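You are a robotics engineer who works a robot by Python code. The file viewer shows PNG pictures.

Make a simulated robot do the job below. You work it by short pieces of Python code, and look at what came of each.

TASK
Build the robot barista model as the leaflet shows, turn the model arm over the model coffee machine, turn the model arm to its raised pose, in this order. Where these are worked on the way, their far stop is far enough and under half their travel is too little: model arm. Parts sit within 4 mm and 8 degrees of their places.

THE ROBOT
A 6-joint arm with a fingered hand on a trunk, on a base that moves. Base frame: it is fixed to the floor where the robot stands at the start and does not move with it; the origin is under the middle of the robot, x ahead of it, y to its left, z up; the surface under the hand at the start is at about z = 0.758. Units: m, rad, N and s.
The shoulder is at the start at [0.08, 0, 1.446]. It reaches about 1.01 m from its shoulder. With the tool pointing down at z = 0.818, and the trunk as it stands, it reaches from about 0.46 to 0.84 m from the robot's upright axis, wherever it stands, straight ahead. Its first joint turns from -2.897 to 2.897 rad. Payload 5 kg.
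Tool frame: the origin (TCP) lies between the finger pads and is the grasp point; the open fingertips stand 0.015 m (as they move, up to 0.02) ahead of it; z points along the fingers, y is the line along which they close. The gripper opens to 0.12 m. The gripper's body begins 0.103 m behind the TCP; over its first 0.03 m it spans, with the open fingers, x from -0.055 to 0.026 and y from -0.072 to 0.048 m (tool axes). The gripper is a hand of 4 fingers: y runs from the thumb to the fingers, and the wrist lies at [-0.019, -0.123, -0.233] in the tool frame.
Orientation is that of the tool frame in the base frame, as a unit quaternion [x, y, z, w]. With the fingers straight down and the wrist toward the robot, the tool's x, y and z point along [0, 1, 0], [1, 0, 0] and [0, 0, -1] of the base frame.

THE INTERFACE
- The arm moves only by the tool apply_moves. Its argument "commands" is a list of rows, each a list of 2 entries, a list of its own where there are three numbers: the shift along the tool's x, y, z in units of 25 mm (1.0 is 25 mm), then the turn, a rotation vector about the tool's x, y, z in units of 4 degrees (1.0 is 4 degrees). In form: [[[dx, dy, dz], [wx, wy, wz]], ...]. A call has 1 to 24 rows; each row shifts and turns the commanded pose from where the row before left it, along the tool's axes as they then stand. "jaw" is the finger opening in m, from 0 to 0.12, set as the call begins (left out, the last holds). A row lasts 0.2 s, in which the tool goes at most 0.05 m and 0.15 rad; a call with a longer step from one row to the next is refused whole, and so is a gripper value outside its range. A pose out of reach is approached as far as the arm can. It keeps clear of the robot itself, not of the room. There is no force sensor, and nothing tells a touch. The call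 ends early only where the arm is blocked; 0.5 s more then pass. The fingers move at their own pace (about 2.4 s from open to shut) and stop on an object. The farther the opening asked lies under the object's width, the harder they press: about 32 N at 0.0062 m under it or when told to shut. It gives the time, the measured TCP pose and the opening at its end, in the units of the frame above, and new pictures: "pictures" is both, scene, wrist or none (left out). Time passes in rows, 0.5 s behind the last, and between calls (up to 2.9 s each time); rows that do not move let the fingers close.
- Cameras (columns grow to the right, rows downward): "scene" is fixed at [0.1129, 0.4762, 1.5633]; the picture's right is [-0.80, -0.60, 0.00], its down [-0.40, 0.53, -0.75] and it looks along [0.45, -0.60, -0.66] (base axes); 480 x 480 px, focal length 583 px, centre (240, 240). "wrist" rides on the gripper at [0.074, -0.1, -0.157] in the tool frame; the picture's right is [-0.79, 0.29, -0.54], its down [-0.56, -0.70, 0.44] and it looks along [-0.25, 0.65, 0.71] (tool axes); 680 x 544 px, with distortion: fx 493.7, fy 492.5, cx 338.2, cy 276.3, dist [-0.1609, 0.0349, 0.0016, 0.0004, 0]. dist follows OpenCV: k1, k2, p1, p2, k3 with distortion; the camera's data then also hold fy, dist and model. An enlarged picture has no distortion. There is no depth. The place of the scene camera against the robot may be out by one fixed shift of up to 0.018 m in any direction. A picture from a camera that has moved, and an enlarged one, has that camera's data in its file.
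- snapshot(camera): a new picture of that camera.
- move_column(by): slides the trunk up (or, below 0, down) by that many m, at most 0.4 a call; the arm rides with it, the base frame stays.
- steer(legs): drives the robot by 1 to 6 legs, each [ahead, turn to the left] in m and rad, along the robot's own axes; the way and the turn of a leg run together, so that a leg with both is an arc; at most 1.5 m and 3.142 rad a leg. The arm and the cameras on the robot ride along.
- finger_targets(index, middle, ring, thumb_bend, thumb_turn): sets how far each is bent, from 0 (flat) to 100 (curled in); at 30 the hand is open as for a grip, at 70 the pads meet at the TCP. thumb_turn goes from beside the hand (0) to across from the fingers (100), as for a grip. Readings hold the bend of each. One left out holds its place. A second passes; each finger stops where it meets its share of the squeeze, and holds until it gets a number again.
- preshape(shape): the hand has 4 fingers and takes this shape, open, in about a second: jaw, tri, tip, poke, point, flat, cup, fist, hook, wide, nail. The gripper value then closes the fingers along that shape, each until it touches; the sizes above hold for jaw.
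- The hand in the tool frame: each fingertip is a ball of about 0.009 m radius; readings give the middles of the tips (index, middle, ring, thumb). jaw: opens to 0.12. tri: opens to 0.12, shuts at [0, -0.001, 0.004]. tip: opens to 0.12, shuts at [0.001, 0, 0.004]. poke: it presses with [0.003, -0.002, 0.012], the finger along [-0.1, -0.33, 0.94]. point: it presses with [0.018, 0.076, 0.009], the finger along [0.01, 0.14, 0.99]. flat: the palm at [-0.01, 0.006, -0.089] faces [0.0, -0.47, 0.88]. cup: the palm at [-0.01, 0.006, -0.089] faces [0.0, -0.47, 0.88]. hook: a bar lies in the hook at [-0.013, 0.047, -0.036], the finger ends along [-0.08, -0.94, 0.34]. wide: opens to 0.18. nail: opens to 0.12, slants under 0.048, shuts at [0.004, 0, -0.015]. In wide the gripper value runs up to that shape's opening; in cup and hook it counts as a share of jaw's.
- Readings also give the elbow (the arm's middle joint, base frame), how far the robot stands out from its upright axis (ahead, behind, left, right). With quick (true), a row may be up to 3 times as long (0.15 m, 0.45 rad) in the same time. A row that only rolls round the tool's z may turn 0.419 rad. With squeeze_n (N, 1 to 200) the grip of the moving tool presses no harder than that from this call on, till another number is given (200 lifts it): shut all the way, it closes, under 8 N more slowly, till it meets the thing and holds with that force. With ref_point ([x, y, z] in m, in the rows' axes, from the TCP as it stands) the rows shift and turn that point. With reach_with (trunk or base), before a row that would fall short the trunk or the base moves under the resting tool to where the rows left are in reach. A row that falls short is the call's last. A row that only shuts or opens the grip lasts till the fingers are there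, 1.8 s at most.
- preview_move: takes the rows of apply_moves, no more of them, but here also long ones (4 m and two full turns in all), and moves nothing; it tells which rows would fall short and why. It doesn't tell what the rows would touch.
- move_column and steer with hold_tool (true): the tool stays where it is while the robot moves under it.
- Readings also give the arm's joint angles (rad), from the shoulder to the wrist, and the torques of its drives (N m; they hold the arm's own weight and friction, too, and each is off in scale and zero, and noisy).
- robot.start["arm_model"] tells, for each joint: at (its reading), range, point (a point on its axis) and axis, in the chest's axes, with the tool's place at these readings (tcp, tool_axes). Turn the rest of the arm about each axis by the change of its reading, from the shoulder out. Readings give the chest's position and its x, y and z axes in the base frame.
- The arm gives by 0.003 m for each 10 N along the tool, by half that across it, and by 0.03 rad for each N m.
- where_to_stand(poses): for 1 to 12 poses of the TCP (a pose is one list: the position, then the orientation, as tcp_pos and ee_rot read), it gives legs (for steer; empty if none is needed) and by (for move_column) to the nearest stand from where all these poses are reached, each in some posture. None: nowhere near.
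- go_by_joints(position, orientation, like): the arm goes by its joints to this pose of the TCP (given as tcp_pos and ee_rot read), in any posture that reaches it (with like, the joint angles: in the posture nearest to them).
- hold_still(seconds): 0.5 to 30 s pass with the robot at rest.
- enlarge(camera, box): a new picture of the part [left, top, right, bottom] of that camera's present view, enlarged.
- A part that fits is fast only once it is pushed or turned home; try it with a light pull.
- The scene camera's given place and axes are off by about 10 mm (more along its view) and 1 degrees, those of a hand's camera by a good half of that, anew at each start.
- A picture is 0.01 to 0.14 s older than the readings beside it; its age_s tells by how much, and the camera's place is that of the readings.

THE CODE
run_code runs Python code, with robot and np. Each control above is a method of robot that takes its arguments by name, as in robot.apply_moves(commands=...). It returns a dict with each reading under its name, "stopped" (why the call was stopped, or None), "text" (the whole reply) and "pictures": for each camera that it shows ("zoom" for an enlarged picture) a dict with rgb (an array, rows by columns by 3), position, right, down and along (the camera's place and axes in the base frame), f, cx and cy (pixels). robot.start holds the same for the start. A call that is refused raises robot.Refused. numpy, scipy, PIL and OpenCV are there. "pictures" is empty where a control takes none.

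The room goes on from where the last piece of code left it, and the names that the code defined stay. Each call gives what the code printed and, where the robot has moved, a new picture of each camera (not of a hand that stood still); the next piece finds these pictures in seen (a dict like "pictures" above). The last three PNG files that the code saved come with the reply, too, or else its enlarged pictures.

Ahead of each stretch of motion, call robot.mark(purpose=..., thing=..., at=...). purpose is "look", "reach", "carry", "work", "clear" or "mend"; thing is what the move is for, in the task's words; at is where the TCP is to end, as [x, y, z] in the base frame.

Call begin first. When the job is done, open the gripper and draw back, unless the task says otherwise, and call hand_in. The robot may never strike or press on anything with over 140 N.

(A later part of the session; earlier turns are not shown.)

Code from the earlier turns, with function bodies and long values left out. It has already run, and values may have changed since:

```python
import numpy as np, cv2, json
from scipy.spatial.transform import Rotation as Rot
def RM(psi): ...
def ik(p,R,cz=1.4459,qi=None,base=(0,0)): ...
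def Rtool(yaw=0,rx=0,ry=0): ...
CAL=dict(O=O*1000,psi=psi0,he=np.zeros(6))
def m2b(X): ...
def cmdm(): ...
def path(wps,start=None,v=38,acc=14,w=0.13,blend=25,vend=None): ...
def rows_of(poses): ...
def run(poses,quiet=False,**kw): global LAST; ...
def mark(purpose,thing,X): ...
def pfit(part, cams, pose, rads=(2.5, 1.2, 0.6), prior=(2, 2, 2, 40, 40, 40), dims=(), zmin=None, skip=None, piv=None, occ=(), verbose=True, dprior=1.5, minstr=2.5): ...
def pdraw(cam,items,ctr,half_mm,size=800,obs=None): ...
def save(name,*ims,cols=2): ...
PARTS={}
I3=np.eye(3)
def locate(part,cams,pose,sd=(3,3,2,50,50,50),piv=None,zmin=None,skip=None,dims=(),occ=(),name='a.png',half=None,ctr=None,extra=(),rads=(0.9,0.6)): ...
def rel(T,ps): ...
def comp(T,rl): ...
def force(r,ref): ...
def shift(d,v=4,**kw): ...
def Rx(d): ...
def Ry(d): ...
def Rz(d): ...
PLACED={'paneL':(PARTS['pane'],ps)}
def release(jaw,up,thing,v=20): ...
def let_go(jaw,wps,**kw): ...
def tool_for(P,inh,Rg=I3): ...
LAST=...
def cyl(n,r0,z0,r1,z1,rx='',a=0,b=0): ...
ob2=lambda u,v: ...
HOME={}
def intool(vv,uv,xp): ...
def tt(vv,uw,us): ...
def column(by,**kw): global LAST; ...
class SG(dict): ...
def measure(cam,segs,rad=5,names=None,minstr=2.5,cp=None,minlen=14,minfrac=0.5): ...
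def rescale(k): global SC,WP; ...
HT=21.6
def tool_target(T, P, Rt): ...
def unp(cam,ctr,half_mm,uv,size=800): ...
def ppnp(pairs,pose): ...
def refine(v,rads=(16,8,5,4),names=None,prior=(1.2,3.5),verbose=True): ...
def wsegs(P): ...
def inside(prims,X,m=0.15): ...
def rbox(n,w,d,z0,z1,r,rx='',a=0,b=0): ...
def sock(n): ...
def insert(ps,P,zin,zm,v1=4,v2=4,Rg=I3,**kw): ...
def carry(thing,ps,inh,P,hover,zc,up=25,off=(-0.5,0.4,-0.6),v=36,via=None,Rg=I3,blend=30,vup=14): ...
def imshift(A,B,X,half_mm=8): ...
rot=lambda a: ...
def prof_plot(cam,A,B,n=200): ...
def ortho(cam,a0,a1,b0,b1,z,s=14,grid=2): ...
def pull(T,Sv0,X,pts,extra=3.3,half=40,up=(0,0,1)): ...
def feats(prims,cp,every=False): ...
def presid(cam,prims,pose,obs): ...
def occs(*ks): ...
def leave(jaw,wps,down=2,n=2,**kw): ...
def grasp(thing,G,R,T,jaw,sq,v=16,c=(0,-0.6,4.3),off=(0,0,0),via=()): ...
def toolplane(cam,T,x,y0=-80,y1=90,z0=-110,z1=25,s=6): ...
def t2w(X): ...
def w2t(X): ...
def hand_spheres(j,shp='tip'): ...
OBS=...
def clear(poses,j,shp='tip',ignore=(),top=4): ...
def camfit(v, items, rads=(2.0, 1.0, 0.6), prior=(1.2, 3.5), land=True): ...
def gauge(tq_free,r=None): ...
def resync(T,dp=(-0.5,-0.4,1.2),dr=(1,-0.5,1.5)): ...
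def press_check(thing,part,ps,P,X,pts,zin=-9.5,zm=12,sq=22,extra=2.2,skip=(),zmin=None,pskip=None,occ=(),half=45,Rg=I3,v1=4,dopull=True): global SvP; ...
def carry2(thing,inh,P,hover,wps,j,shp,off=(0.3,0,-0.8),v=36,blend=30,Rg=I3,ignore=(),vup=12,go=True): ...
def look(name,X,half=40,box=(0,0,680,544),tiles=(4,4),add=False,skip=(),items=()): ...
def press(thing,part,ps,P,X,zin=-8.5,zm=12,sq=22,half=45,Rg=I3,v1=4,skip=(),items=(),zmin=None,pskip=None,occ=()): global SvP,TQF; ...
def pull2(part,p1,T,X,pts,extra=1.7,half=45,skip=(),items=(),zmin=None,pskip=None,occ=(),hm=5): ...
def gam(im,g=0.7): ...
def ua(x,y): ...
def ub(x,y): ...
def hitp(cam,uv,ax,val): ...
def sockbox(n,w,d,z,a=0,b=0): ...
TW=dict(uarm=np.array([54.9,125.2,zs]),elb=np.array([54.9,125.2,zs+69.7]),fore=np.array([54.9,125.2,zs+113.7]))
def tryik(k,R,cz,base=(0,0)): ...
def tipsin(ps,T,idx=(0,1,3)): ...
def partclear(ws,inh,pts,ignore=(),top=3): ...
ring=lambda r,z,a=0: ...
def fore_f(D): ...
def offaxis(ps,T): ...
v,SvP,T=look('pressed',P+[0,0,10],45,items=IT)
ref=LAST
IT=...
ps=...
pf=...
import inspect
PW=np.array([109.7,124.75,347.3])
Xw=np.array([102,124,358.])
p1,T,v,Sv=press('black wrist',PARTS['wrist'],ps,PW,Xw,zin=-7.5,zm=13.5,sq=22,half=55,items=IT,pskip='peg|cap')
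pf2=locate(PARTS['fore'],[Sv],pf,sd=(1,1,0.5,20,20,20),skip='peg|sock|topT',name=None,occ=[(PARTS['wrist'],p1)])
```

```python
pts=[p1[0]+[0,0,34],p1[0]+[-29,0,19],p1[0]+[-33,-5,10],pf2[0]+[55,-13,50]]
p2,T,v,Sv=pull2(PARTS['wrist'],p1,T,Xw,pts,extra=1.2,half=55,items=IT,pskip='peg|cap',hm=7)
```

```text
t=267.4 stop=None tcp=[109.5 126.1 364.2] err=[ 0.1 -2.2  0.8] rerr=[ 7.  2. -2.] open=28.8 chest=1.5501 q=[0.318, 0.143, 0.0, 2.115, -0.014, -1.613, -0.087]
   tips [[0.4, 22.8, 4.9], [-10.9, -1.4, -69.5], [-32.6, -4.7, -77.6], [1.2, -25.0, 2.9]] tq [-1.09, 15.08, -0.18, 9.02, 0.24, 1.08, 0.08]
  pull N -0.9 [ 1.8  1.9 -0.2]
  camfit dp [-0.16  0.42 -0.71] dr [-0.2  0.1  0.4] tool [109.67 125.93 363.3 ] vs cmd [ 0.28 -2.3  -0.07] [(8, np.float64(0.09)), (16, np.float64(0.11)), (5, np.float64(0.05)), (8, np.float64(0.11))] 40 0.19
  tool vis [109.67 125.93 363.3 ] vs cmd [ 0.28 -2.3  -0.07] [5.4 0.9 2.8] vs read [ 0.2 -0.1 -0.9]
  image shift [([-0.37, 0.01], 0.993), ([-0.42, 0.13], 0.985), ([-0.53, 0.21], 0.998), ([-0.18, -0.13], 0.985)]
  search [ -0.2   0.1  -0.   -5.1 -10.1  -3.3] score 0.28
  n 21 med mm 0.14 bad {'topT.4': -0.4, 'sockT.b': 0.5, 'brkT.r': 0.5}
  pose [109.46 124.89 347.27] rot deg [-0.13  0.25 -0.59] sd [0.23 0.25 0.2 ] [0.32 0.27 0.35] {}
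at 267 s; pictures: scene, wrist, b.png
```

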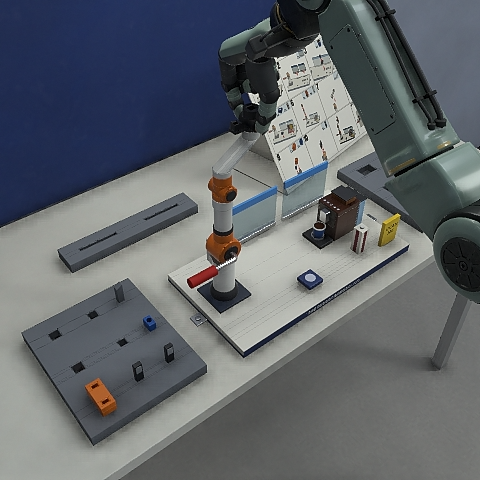

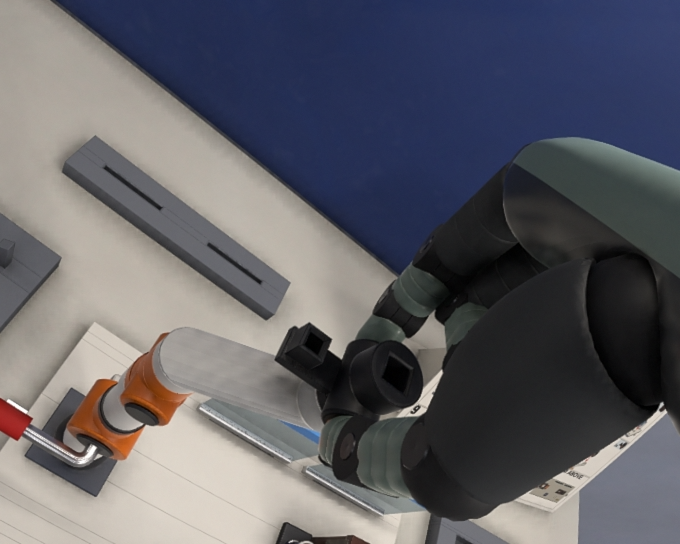

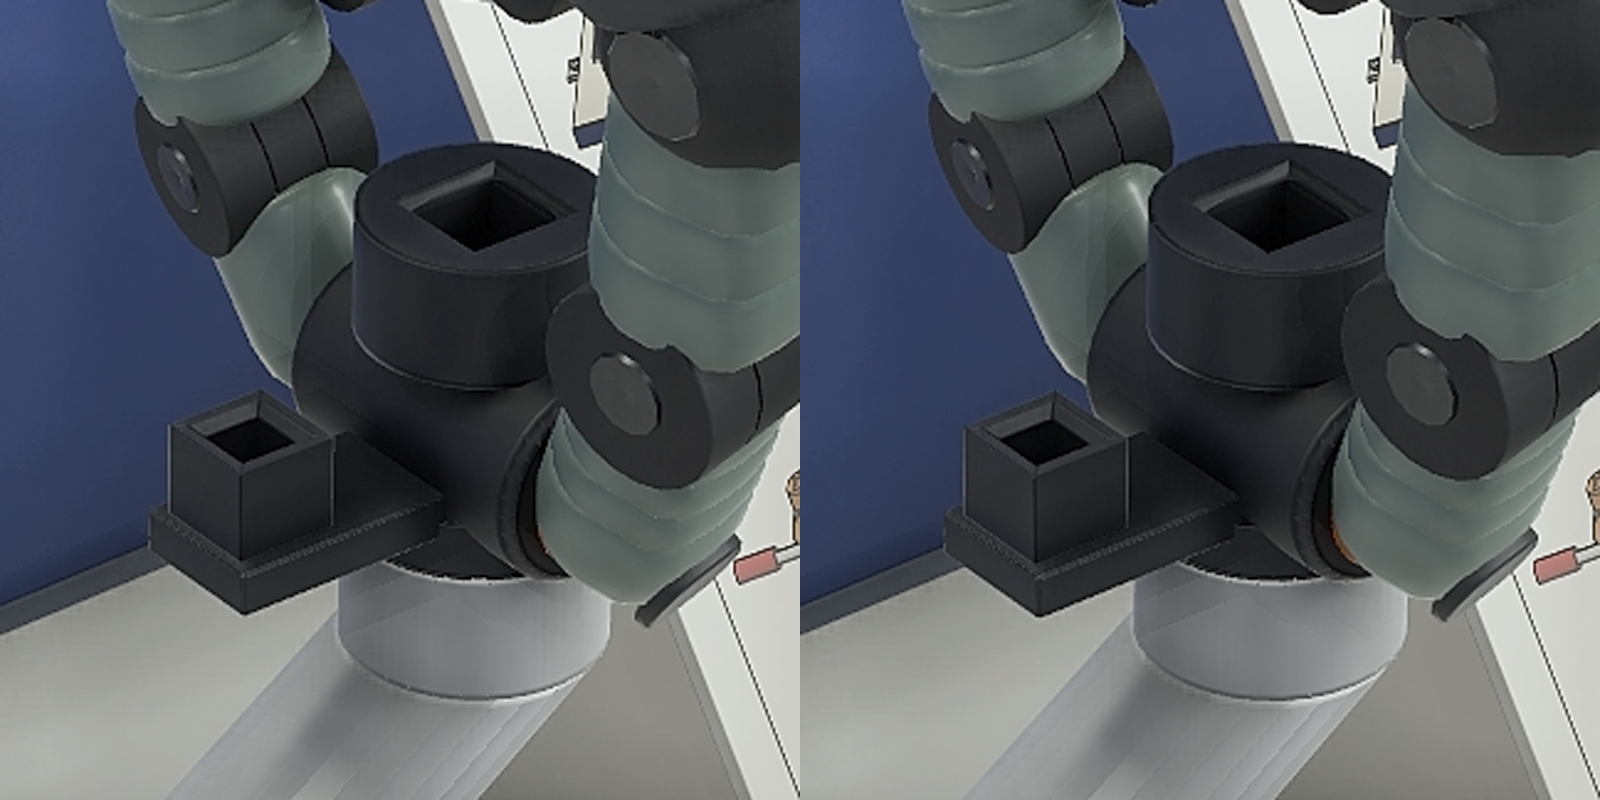

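```python
SvQ=Sv
r=shift([0,0,1.2],v=5); print('pull N',gauge(TQF+0.2),force(r,ref).round(1))
v,Sv,T=look('pulled',Xw,55,items=IT); print(imshift(SvQ,Sv,pts,7)); print(imshift(SvP,Sv,pts,7))
p2=locate(PARTS['wrist'],[Sv],p2,sd=(0.3,0.3,2.5,20,20,20),skip='peg|cap',name=None)
c_=p1[0]+[-10,0,12]; save('b.png',pdraw(SvQ,[],c_,36),pdraw(Sv,[],c_,36))
```

```text
t=267.7 stop=None tcp=[109.6 126.1 364.4] err=[ 0.2 -2.1 -0.2] rerr=[7. 3. 0.] open=28.6 chest=1.5501 q=[0.318, 0.145, 0.0, 2.115, -0.014, -1.613, -0.087]
   tips [[0.4, 22.8, 4.9], [-10.9, -1.4, -69.5], [-32.6, -4.7, -77.6], [1.2, -25.0, 2.9]] tq [0.58, 16.72, -0.75, 10.18, 0.12, 1.52, 0.08]
pull N 1.9 [ 1.1  1.5 -3.1]
  camfit dp [-0.55  0.03 -1.26] dr [ 3.1 -0.  -1.4] tool [109.6  125.89 363.43] vs cmd [ 0.21 -2.35 -1.14] [(9, np.float64(0.08)), (16, np.float64(0.1)), (5, np.float64(0.04)), (8, np.float64(0.11))] 39 0.2
  tool vis [109.6  125.89 363.43] vs cmd [ 0.21 -2.35 -1.14] [8.3 1.  1.4] vs read [ 0.  -0.2 -0.9]
[([-0.04, 0.01], 0.999), ([-0.06, 0.01], 0.993), ([-0.09, 0.0], 0.995), ([-0.09, -0.03], 0.984)]
[([-0.43, 0.01], 0.994), ([-0.5, 0.14], 0.977), ([-0.62, 0.23], 0.99), ([-0.26, -0.14], 0.984)]
  search [-0.   0.1 -0.1  0.  -2.6  2.4] score 0.26
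  n 22 med mm 0.18 bad {'topT.3': -0.4, 'sockT.b': 0.4, 'brkT.r': 0.5, 'brkT.l': 0.4}
  pose [109.38 125.05 347.27] rot deg [ 0.26  0.13 -0.68] sd [0.23 0.25 0.2 ] [0.33 0.27 0.37] {}
at 268 s; pictures: scene, wrist, b.png
```

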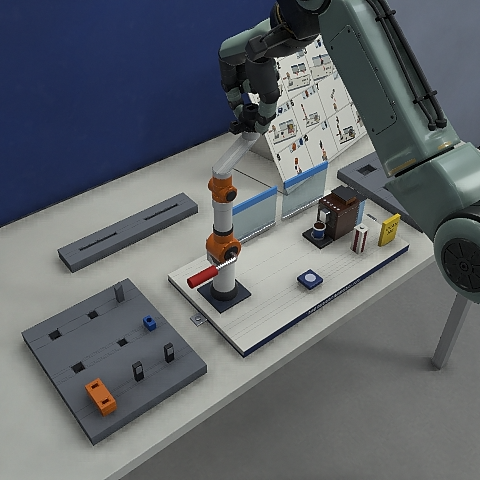

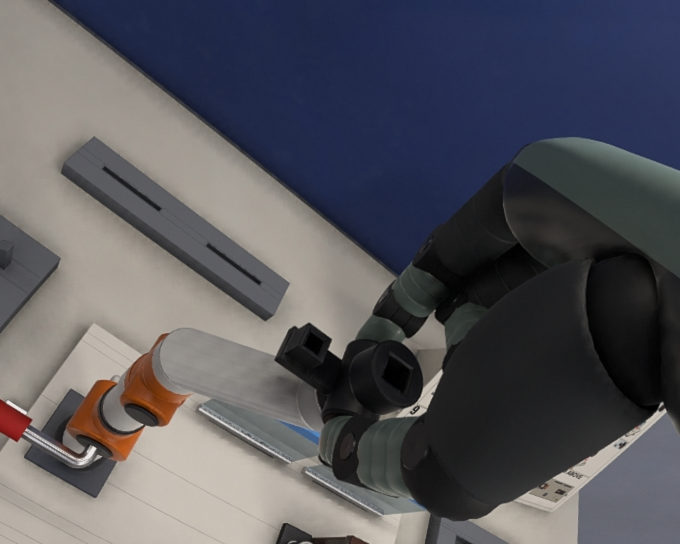

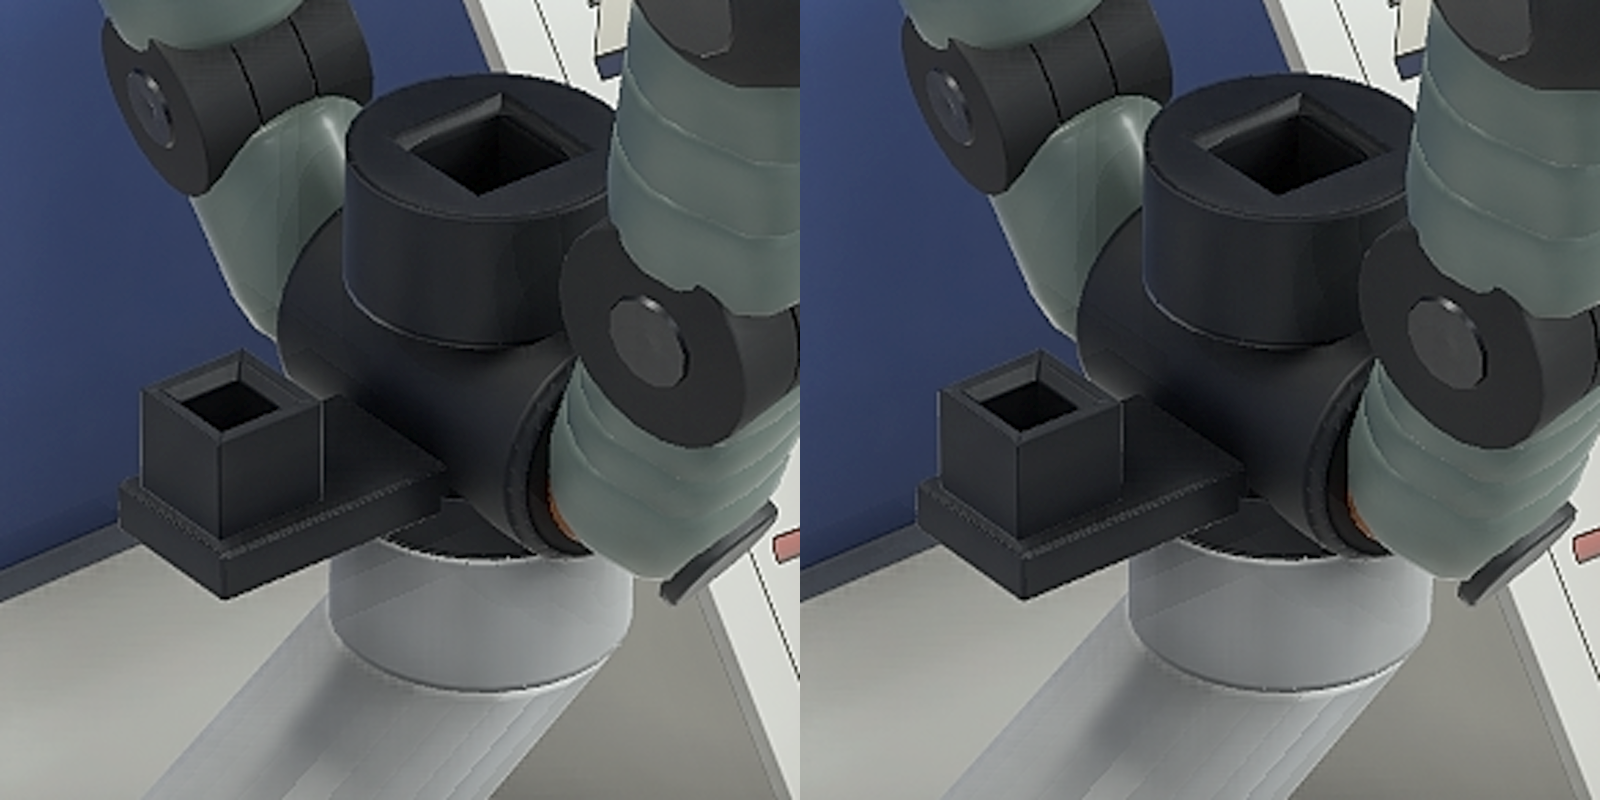

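```python
PLACED['wrist']=(PARTS['wrist'],(np.array([109.55,124.85,347.27]),Rot.from_rotvec(np.radians([0,0.2,-0.55])).as_matrix()))
PLACED['fore']=(PARTS['fore'],pf)
OBS['wrist']=np.array([96.5,122.6,105.3,144.4,347,381.5]); OBS['brk']=np.array([73.5,97,117,132.5,350,367.2])
print({k:HOME[k] for k in ['grip','cam','fin1','fin2']})
RG=Ry(-4)@Rtool(0,-1)
G=np.array([-231.6,60.5,HT+12.0]); pt=G-RG@np.array([0.9,-1.2,4.0])
p,R=cmdm()
wps=[(p+[-8,0,32],R),(np.array([10,105,385.]),R),(np.array([-200,65,170.]),RG),(pt+[0,0,42],RG,20)]
ws=path(wps,start=(p-[0,0,1.5],R),v=42,blend=45); clear(ws,66,'tip',top=6)
q=np.array(LAST['joint angles'])
for w_ in ws[::3]+[(pt,RG)]:
    o=ik(m2b(w_[0]),RM(CAL['psi'])@w_[1],1.55,q); print(w_[0].round(0),o if not isinstance(o,tuple) else [np.round(x,2) for x in o])
clear([(pt,RG)],66,'tip',top=6)
# camera pose clearances with the gripper body on or off
RC=Ry(-15)@Rtool(0,-1); Gc=np.array([80.55,125.1,367.1+9.5]); ptc=Gc-RC@np.array([0.9,-1.2,4.0])
OBS['gripP']=np.array([97.6,121.5,99,150.7,381.4,403.7]); clear([(ptc,RC),(ptc+[0,0,15],RC)],34,'tip',top=6); del OBS['gripP']
```

```text
{'grip': array([-231.5731,   60.4665,   21.6108]), 'cam': array([-94.9041, 140.2956,  21.5991]), 'fin1': array([-164.904 ,   60.3367,   21.5895]), 'fin2': array([-106.7,   60.4,   21.6])}
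  clearance [('wrist', (10.3, 'thumb', 0)), ('brk', (23.9, 'thumb', 0)), ('gripT', (26.2, 'thumb', 17)), ('fore2', (27.4, 'thumb', 0)), ('trayL', (44.7, 'index', 17)), ('fore1', (53.9, 'index', 4))] rows 18
[106. 128. 376.] [array([ 0.31,  0.17,  0.  ,  2.12, -0.02, -1.65, -0.08]), np.float64(0.0)]
[ 50. 115. 390.] [array([ 0.16,  0.17,  0.  ,  2.18, -0.11, -1.71,  0.02]), np.float64(0.0)]
[-29.  98. 345.] [array([-0.06,  0.1 ,  0.  ,  2.11, -0.24, -1.6 ,  0.21]), np.float64(0.0)]
[-115.   81.  257.] [array([-0.28,  0.05,  0.  ,  1.88, -0.37, -1.39,  0.48]), np.float64(0.0)]
[-189.   67.  178.] [array([-0.46,  0.1 ,  0.  ,  1.58, -0.49, -1.23,  0.74]), np.float64(0.0)]
[-221.   63.  109.] [array([-0.52,  0.17,  0.  ,  1.3 , -0.56, -1.07,  0.92]), np.float64(0.0)]
[-231.   62.   38.] [array([-0.54,  0.26,  0.  ,  0.95, -0.67, -0.86,  1.12]), np.float64(0.0)]
  clearance [('trayL', (2.7, 'index', 0)), ('gripT', (6.0, 'thumb', 0)), ('table', (24.3, 'index', 0)), ('fin1T', (26.7, 'ring', 0)), ('fin2T', (79.5, 'ring', 0)), ('camT', (103.7, 'ring', 0))] rows 1
  clearance [('wrist', (6.8, 'thumb', 0)), ('gripP', (6.8, 'thumb', 1)), ('brk', (10.7, 'thumb', 0)), ('fore2', (22.4, 'index', 0)), ('fore1', (50.0, 'index', 0)), ('elb', (80.1, 'index', 0))] rows 2
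at 268 s; pictures: none, as the robot has not moved
```

```python
G=np.array([-231.6,60.5,HT+12.5]); pt=G-RG@np.array([0.9,-1.2,4.0])
mark('clear','black wrist',p+[-8,0,32])
full=[(p-[0,0,1.5],R)]*2+path(wps[:3]+[(pt+[0,0,40],RG,20)],start=(p-[0,0,1.5],R),v=42,blend=45)
print(len(full))
# one flowing stretch; the mark names its end
mark('reach','orange gripper body',pt)
r=run(full,jaw=0.066)
v,Sv,T=look('grip_hover',G,45)
ps=locate(PARTS['grip'],[v['cam']],(HOME['grip'],I3),sd=(2,2,0.3,3,3,30),zmin=HT,skip='peg',name=None)
save('a.png',*[pdraw(c,[(PARTS['grip'],ps)],G,60) for c in (Sv,v['cam'])])
```

```text
20
t=272.2 stop=None tcp=[-232.3   59.9   80. ] err=[-1.4 -1.7  1.8] rerr=[-2.  2. -3.] open=65.0 chest=1.5502 q=[-0.539, 0.204, 0.0, 1.164, -0.604, -0.997, 1.011]
   tips [[-0.1, 42.1, 4.8], [-10.5, -4.3, -56.2], [-32.6, -7.7, -66.1], [0.7, -43.5, 3.3]] tq [0.88, 16.65, -0.6, 9.53, -1.11, 0.71, -0.05]
grip_hover n 28 med 0.13 bad {'rkT.l': -2.0, 'cbB.l': -2.8} dp [-0.    1.61 -1.09] dr [-1.5 -1.5  0.1] sd [0.08 0.04 0.16 0.25 0.34 0.21]
  tool vis [-231.52   59.8    80.02] vs cmd [-0.54 -1.83  1.84] [-2.4  0.4 -1.1] vs read [ 0.8 -0.1  0. ]
  search [ 0.8  0.2 -0.3  3.5 -2.5  1.6] score 0.5
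  n 16 med mm 0.11 bad {}
  pose [-230.77   60.85   21.37] rot deg [ 0.46 -0.13  0.38] sd [0.13 0.16 0.23] [0.14 0.15 0.12] {}
at 272 s; pictures: scene, wrist, a.png
```

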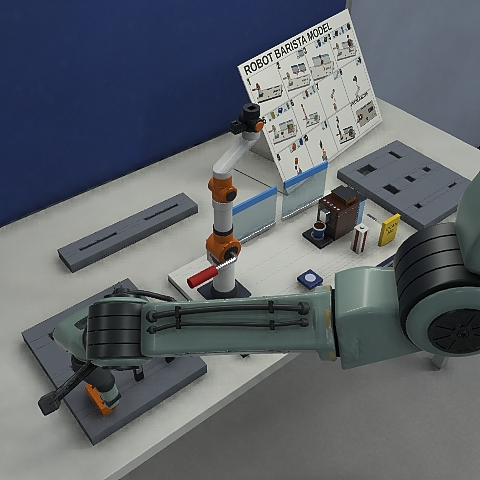

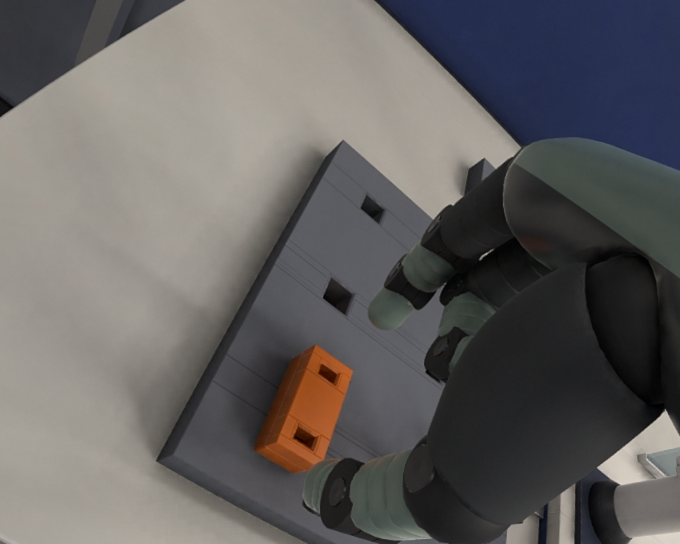

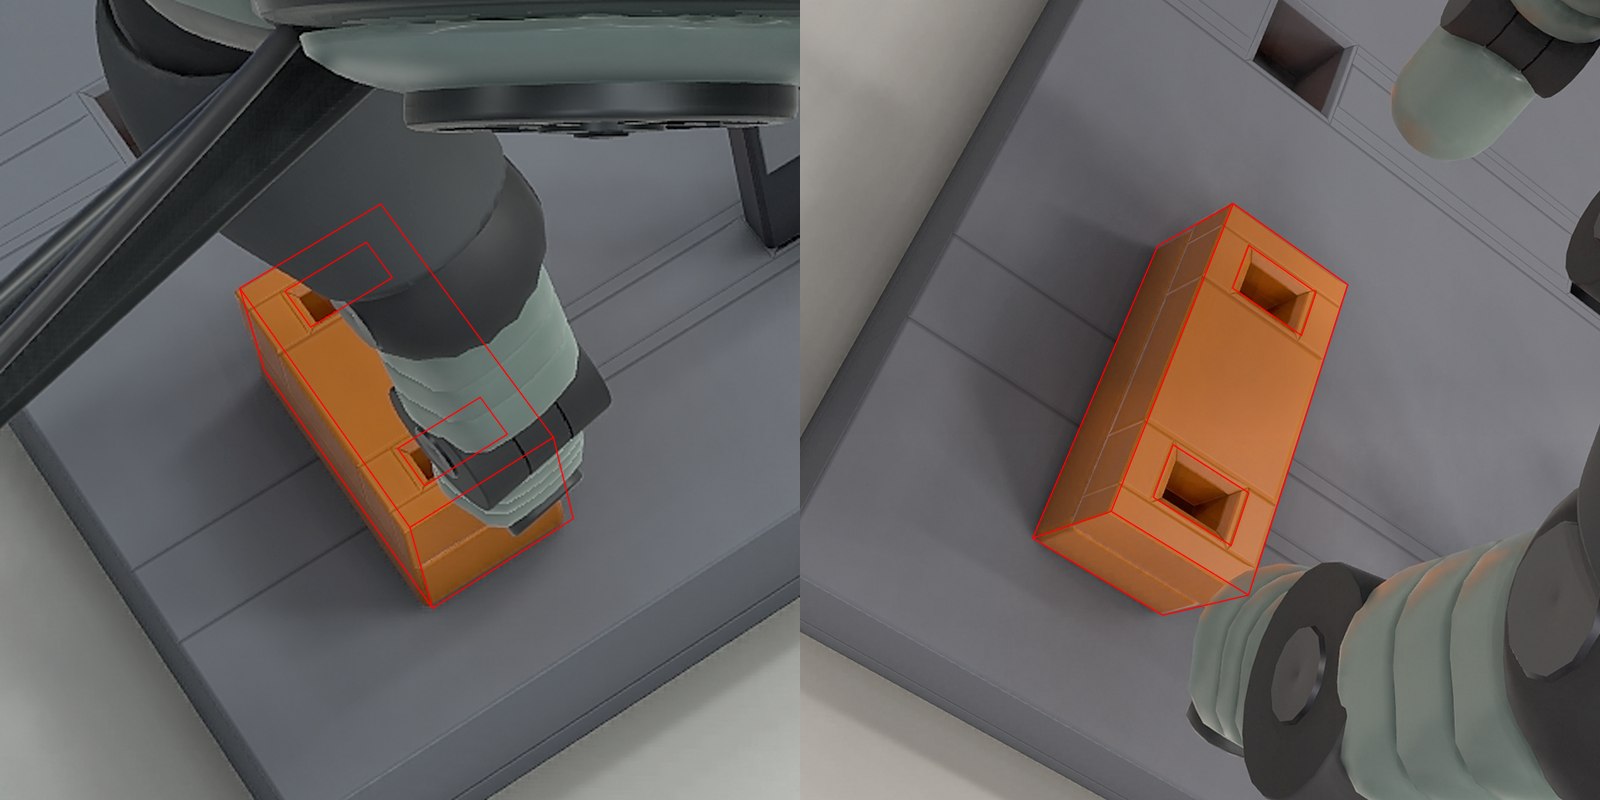

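```python
G=ps[0]+[0,0,12.5]
r=grasp('orange gripper body',G,Rz(0.3)@RG,T,0.061,16,c=(0.4,-1.1,4.0))
v,Sv,T=look('grip_held',G,45)
ps=locate(PARTS['grip'],[v['cam']],ps,sd=(1,1,0.5,15,15,20),zmin=HT,skip='peg',name=None); print(tipsin(ps,T,(0,3)))
INH=rel(T,ps); print(INH[0].round(2))
save('a.png',*[pdraw(c,[(PARTS['grip'],ps)],G,60) for c in (Sv,v['cam'])])
```

```text
t=273.4 stop=None tcp=[-230.1   63.2   39.3] err=[ 0.  -0.5  3.2] rerr=[ 3.  2. -2.] open=60.3 chest=1.5509 q=[-0.534, 0.255, 0.0, 0.96, -0.675, -0.864, 1.117]
   tips [[-0.4, 39.1, 5.0], [-11.0, -4.9, -56.4], [-33.4, -8.0, -64.9], [-0.3, -40.8, 3.1]] tq [-0.22, 17.41, -0.58, 9.18, -1.09, 0.54, 0.01]
t=274.5 stop=None tcp=[-229.9   62.9   39.3] err=[ 0.2 -0.8  3.2] rerr=[ 3.  2. -2.] open=48.9 chest=1.5509 q=[-0.534, 0.255, 0.0, 0.96, -0.675, -0.864, 1.117]
   tips [[0.0, 30.5, 4.1], [-10.5, -5.2, -59.3], [-32.9, -8.3, -69.9], [-0.5, -35.3, 3.5]] tq [-0.54, 17.44, -0.48, 8.74, -1.23, 0.7, 0.08]
grip_held n 31 med 0.49 bad {'tlT.r#0': -1.5, 'tlT.b#2': -2.5, 'tlT.b#3': -2.9, 'cbT.b': -1.8} dp [ 0.52  1.08 -1.98] dr [ 2.4 -0.7 -1.8] sd [0.06 0.05 0.22 0.26 0.48 0.21]
  tool vis [-229.83   62.97   38.46] vs cmd [ 0.29 -0.74  2.39] [ 4.1 -1.6 -0.7] vs read [ 0.1  0.  -0.8]
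  search [  0.3   0.5  -1.    8.6 -11.1   6.9] score 0.38
  n 14 med mm 0.09 bad {}
  pose [-230.71   61.01   20.5 ] rot deg [ 0.65 -0.66  0.51] sd [0.28 0.33 0.35] [0.24 0.33 0.16] {}
[[1.4, 32.7, 14.2], [1.7, -33.1, 14.0]]
[ 2.17 -2.38 17.79]
at 274 s; pictures: scene, wrist, a.png
```

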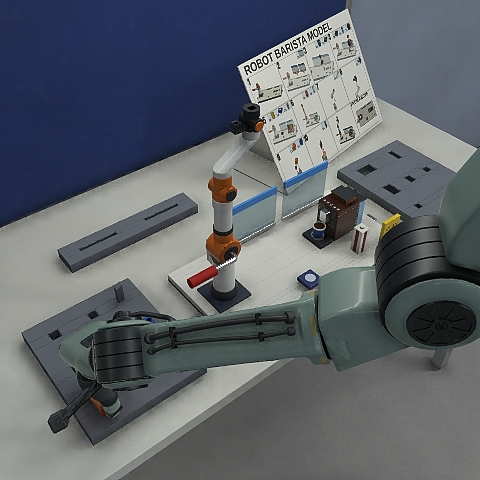

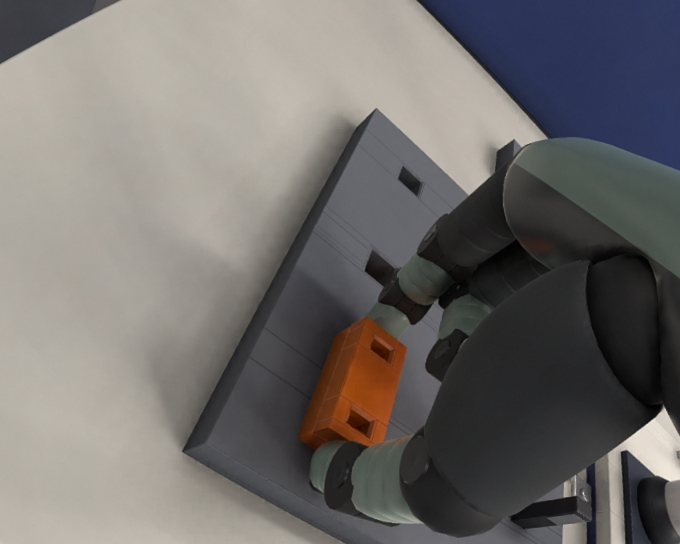

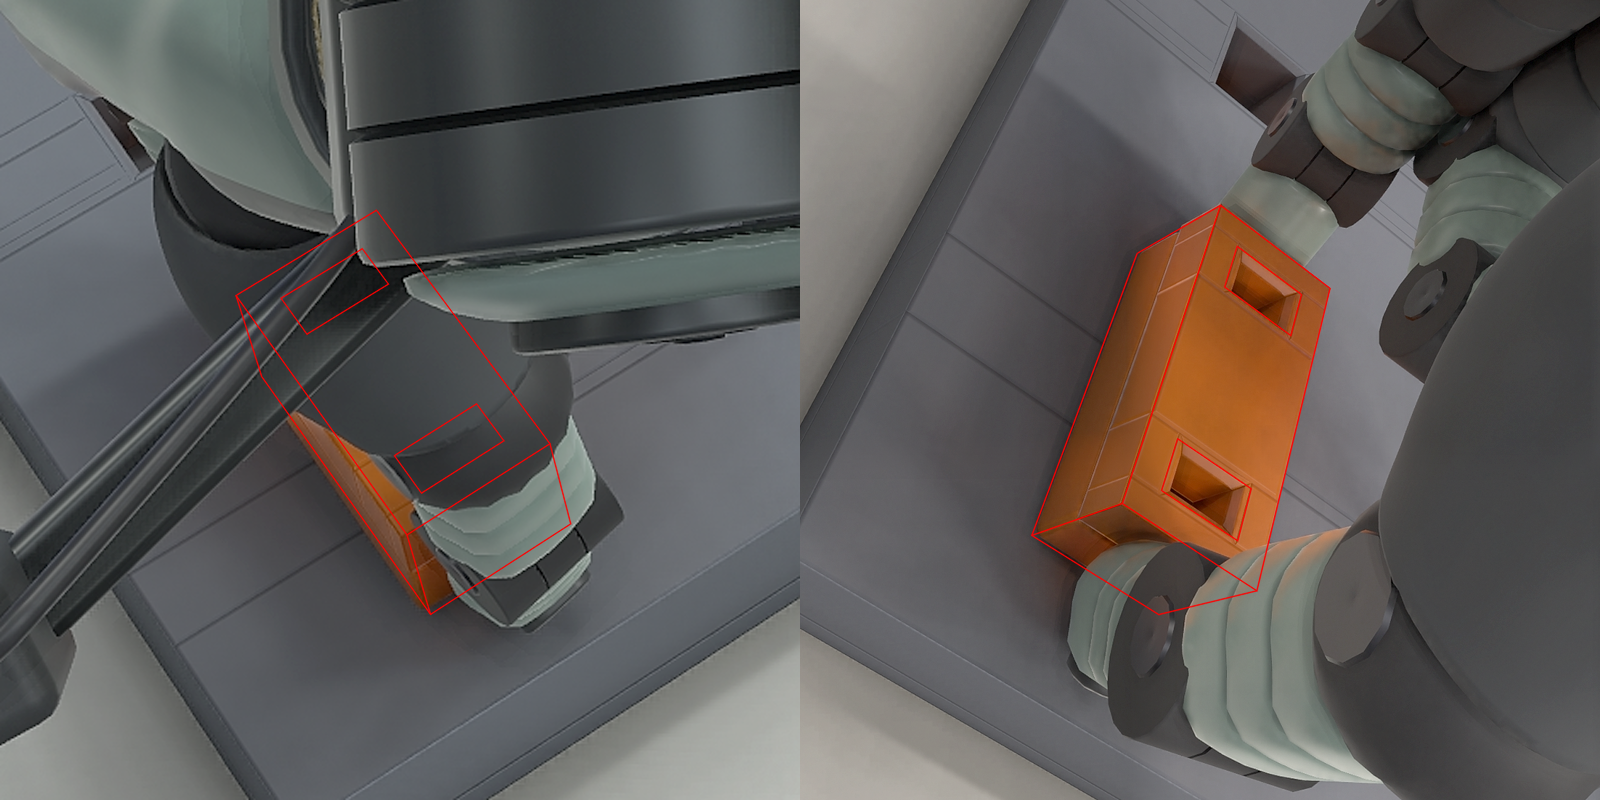

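```python
PG=np.array([109.65,124.85,381.45]); p,R=cmdm()
for k in ['gripT']: OBS.pop(k,None)
gpts=[(x,y,z) for x in(-12,12) for y in(-26,26) for z in(0,22)]+[(x,y,-11) for x in(-5,5) for y in(-5,5)]
wp=[(p+[0,0,40],0,14),((-170,75,230),0.5),((30,115,428),1),((100,126,428),1,22)]
ws=carry2('orange gripper body',INH,PG,18,wp,50,'tip',off=(0.2,1.2,-0.8),blend=40,go=False); partclear(ws[3:],INH,gpts,top=4)
print(np.array([w_[0] for w_ in ws]).round(0).tolist())
pv=robot.preview_move(commands=rows_of(ws[:24])); print(pv['text'])
```

```text
clearance [('wrist', (24.3, 'thumb', 18)), ('brk', (44.0, 'thumb', 18)), ('trayL', (48.1, 'index', 0)), ('fin1T', (54.2, 'thumb', 0))] rows 19
  part clearance [('wrist', (6.1, 17)), ('brk', (21.9, 17)), ('fore2', (40.6, 17)), ('fin1T', (45.9, 0))]
[[-230.0, 64.0, 48.0], [-230.0, 64.0, 63.0], [-227.0, 64.0, 83.0], [-219.0, 66.0, 105.0], [-207.0, 68.0, 136.0], [-194.0, 71.0, 169.0], [-181.0, 73.0, 201.0], [-167.0, 76.0, 227.0], [-148.0, 79.0, 251.0], [-124.0, 84.0, 275.0], [-99.0, 89.0, 300.0], [-74.0, 94.0, 325.0], [-48.0, 99.0, 350.0], [-23.0, 104.0, 375.0], [2.0, 109.0, 400.0], [23.0, 113.0, 418.0], [48.0, 118.0, 427.0], [71.0, 122.0, 428.0], [91.0, 125.0, 428.0], [103.0, 127.0, 424.0], [111.0, 128.0, 417.0]]
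every row is in reach
fingertips at the last pose, as now bent (base frame): [[0.593, -0.156, 1.156], [0.556, -0.155, 1.219], [0.548, -0.174, 1.23], [0.53, -0.14, 1.156]]
at 274 s; pictures: scene, wrist
```

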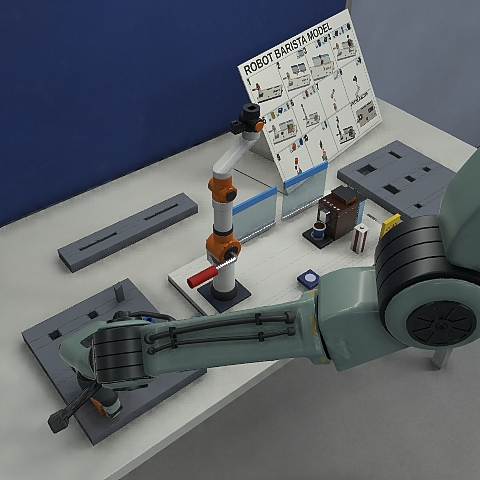

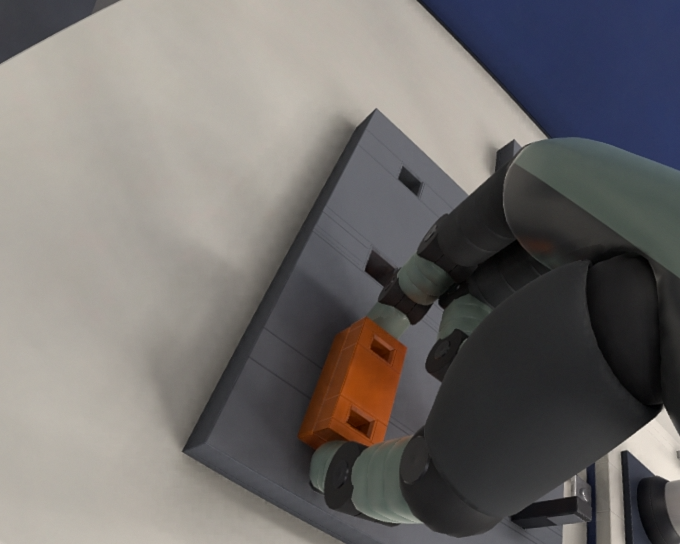

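```python
ws=carry2('orange gripper body',INH,PG,18,wp,50,'tip',off=(0.2,1.2,-0.8),blend=40,go=False)
mark('carry','orange gripper body',ws[-1][0]-[0,0,18]); ref=run(ws)
IT=[(PLACED['sh'][0],PLACED['sh'][1],'sock|topT'),(PLACED['uarm'][0],PLACED['uarm'][1],'peg|sock|topT'),(PLACED['elb'][0],PLACED['elb'][1],'peg|cap|sock|topT'),(PARTS['fore'],pf,'peg|sock|topT'),(PARTS['wrist'],PLACED['wrist'][1],'peg|cap|sock|topT|hub')]
Xw=np.array([105,124,392.])
v,Sv,T=look('grip_over',Xw,62,items=IT)
ps=locate(PARTS['grip'],[Sv,v['cam']],comp(T,INH),sd=(1.5,1.5,1.5,30,40,30),skip='peg',name=None); print(tipsin(ps,T,(0,3)))
pw_=locate(PARTS['wrist'],[Sv,v['cam']],PLACED['wrist'][1],sd=(1,1,0.5,10,10,10),skip='peg|cap|hub',name=None,occ=[(PARTS['grip'],ps)])
print('socket',(pw_[0]+pw_[1]@[0,0,34.18]).round(2))
save('a.png',*[pdraw(c,[(PARTS['grip'],ps),(PARTS['wrist'],pw_)],Xw,62) for c in (Sv,v['cam'])])
```

```text
clearance [('wrist', (24.3, 'thumb', 18)), ('brk', (44.0, 'thumb', 18)), ('trayL', (48.1, 'index', 0)), ('fin1T', (54.2, 'thumb', 0))] rows 19
t=279.1 stop=None tcp=[112.4 125.8 417.1] err=[ 1.5 -2.4  0.5] rerr=[4. 4. 2.] open=44.2 chest=1.5506 q=[0.332, 0.216, 0.0, 2.201, 0.002, -1.751, -0.094]
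   tips [[0.0, 30.8, 5.7], [-11.2, -2.4, -69.0], [-33.1, -6.4, -77.9], [-1.5, -34.6, 4.3]] tq [-0.26, 15.91, -0.26, 8.3, -0.25, 1.52, -0.05]
  camfit dp [-0.4  -0.04 -1.75] dr [-0.1 -2.1  0.2] tool [112.32 125.69 416.77] vs cmd [ 1.37 -2.51  0.2 ] [(8, np.float64(0.1)), (14, np.float64(0.08)), (5, np.float64(0.03)), (10, np.float64(0.06)), (14, np.float64(0.18))] 33 0.15
  tool vis [112.32 125.69 416.77] vs cmd [ 1.37 -2.51  0.2 ] [4.7 0.9 1.5] vs read [-0.1 -0.1 -0.3]
  search [  0.7  -0.7   0.8  -6.4 -43.3  13.9] score 0.35
  n 13 med mm 0.06 bad {'s2T.r': 0.6}
  n 15 med mm 0.09 bad {'s1T.l': 0.4}
  pose [111.99 123.01 399.55] rot deg [-0.11 -1.89  0.78] sd [0.1  0.12 0.1 ] [0.12 0.22 0.1 ] {}
[[1.5, 33.5, 12.1], [2.0, -31.9, 12.3]]
  search [ 0.2  0.1 -0.2  2.8  3.  -2.3] score 0.29
  n 23 med mm 0.1 bad {'topT.3': -0.5, 'sockT.b': 0.4}
  n 21 med mm 0.21 bad {}
  pose [109.51 124.92 346.95] rot deg [-0.11  0.91 -0.53] sd [0.1  0.13 0.1 ] [0.19 0.2  0.19] {}
socket [110.06 124.99 381.12]
at 279 s; pictures: scene, wrist, a.png
```

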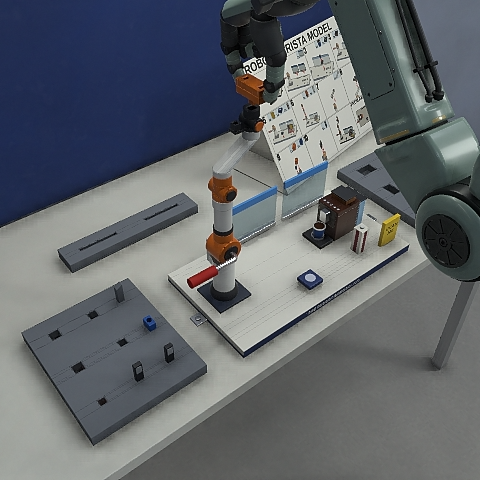

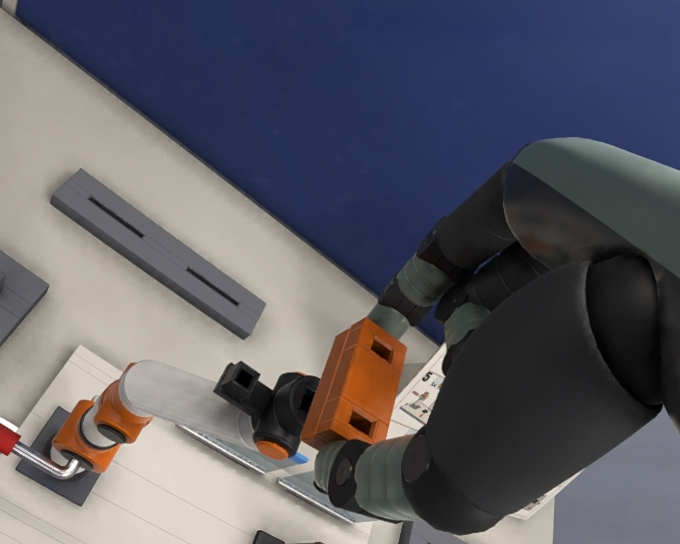

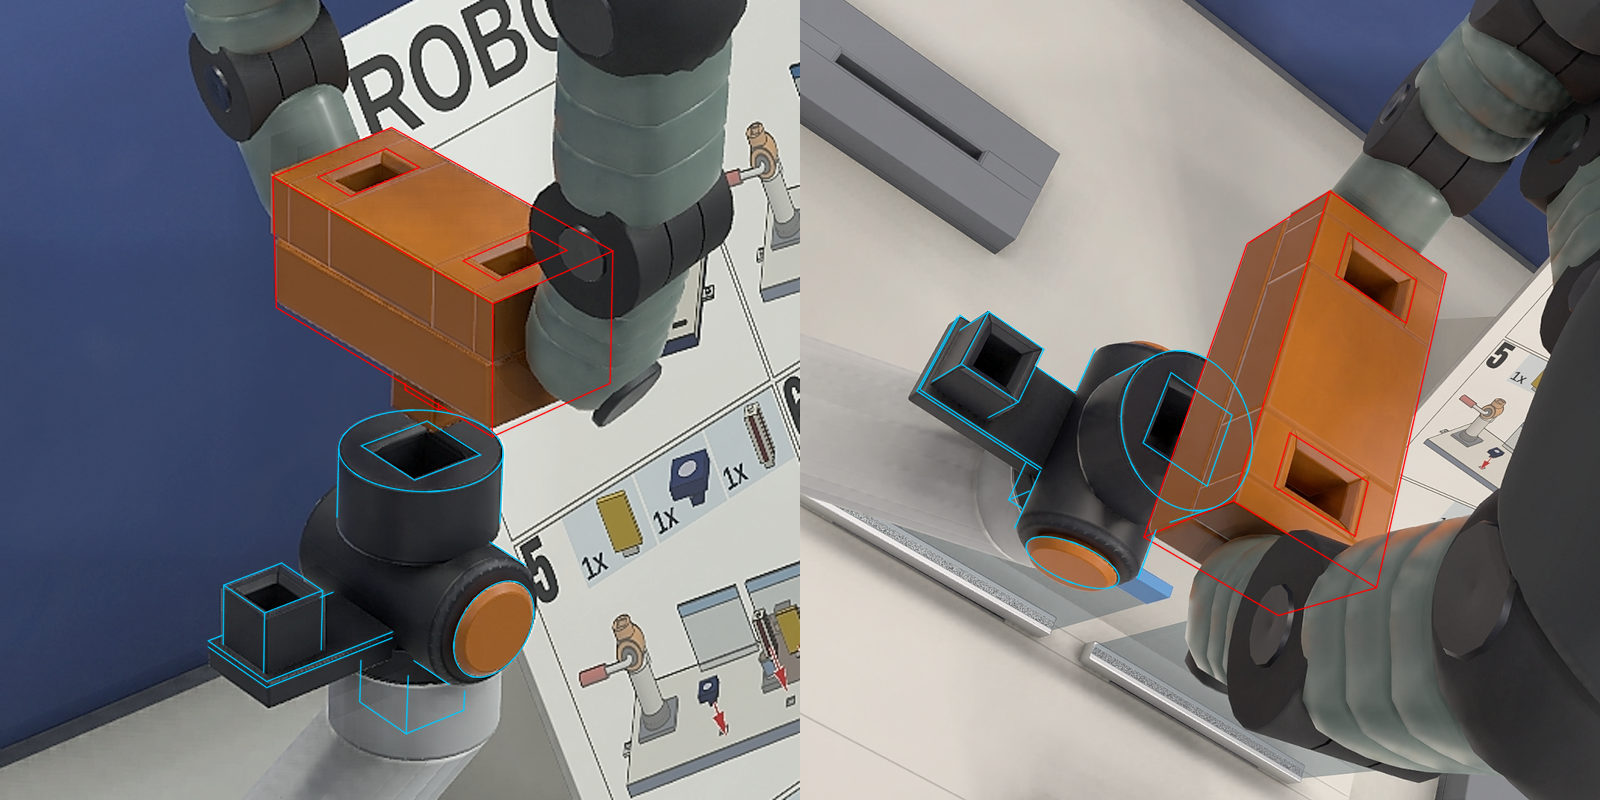

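```python
PARTS['grip']['d'].update(pw=10,ph=11.5)
c_=np.array([110,124,388.])
save('a.png',pdraw(Sv,[],c_,20),pdraw(Sv,[(PARTS['grip'],ps),(PARTS['wrist'],pw_)],c_,20))
print(imshift(SvP,Sv,[p1[0]+[-29,0,19],p1[0]+[-33,-5,10],pf2[0]+[55,-13,50],pf2[0]+[0,-13,0]],7))
```

```text
[([-0.27, 0.2], 0.903), ([-0.32, 0.15], 0.992), ([-0.12, -0.18], 0.828), None]
at 279 s; pictures: a.png
```

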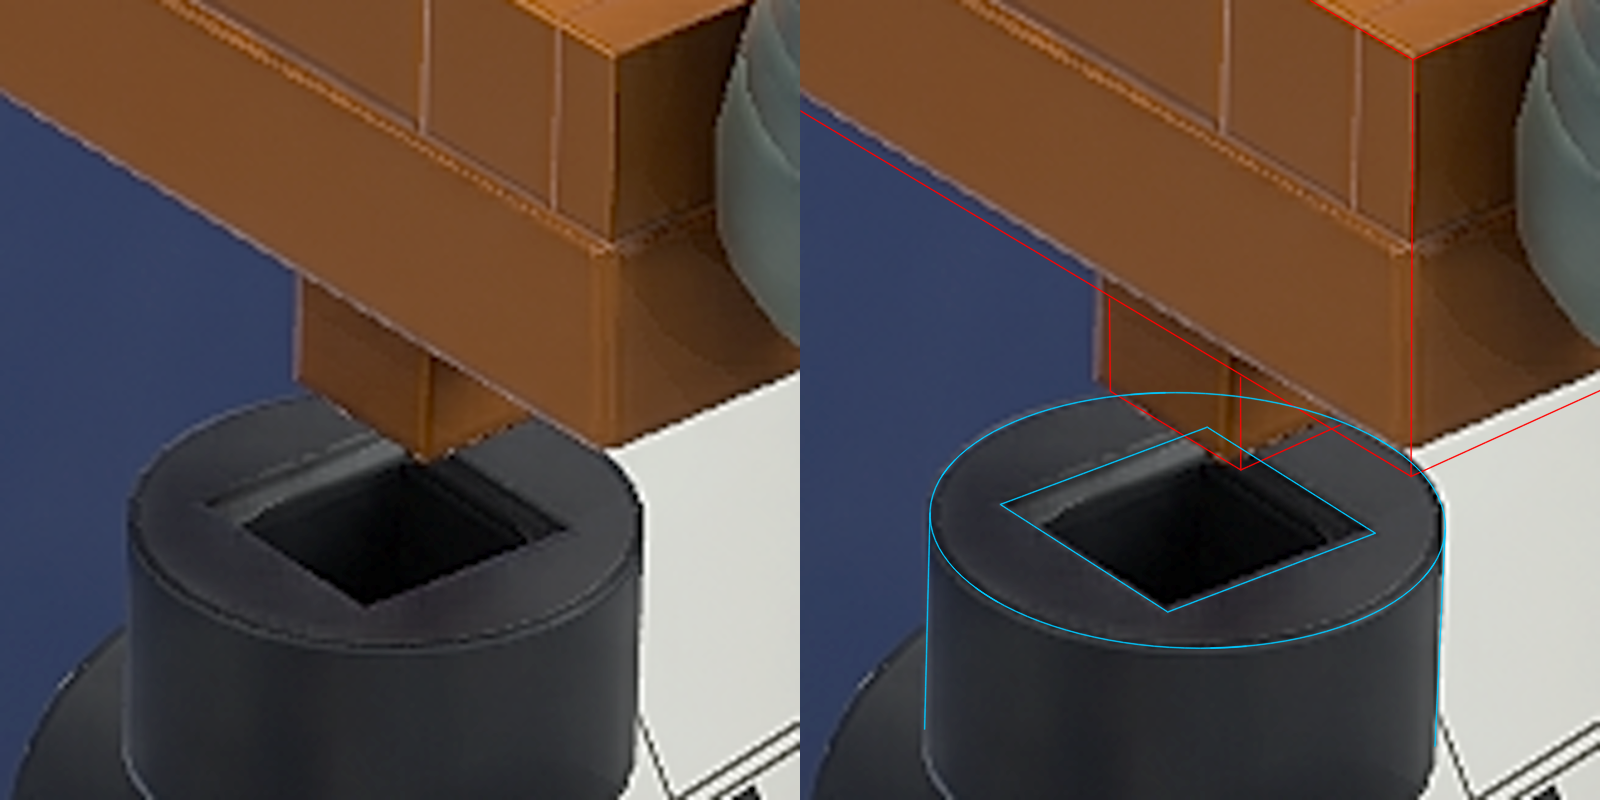

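```python
ps,OB=pfit(PARTS['grip'],[Sv,v['cam']],ps,rads=(1.5,0.9,0.6),prior=(1.5,1.5,1.5,30,40,30),dims=('h','pw','ph','w','d'),occ=[(PARTS['wrist'],pw_)])
print('peg tip',(ps[0]+ps[1]@[0,0,-PARTS['grip']['d']['ph']]).round(2))
save('a.png',pdraw(Sv,[(PARTS['grip'],ps)],c_+[0,0,15],42,obs=OB[0]),pdraw(v['cam'],[(PARTS['grip'],ps)],c_+[0,0,15],42,obs=OB[1]))
```

```text
n 19 med mm 0.1 bad {'s2T.r': 0.5}
  n 16 med mm 0.07 bad {}
  pose [111.61 123.19 400.61] rot deg [ 0.09 -0.68  0.99] sd [0.1  0.1  0.12] [0.15 0.23 0.15] {'h': (21.05, 0.11), 'pw': (10.33, 0.24), 'ph': (11.95, 0.19), 'w': (23.95, 0.12), 'd': (51.56, 0.15)}
peg tip [111.75 123.21 388.66]
at 279 s; pictures: a.png
```

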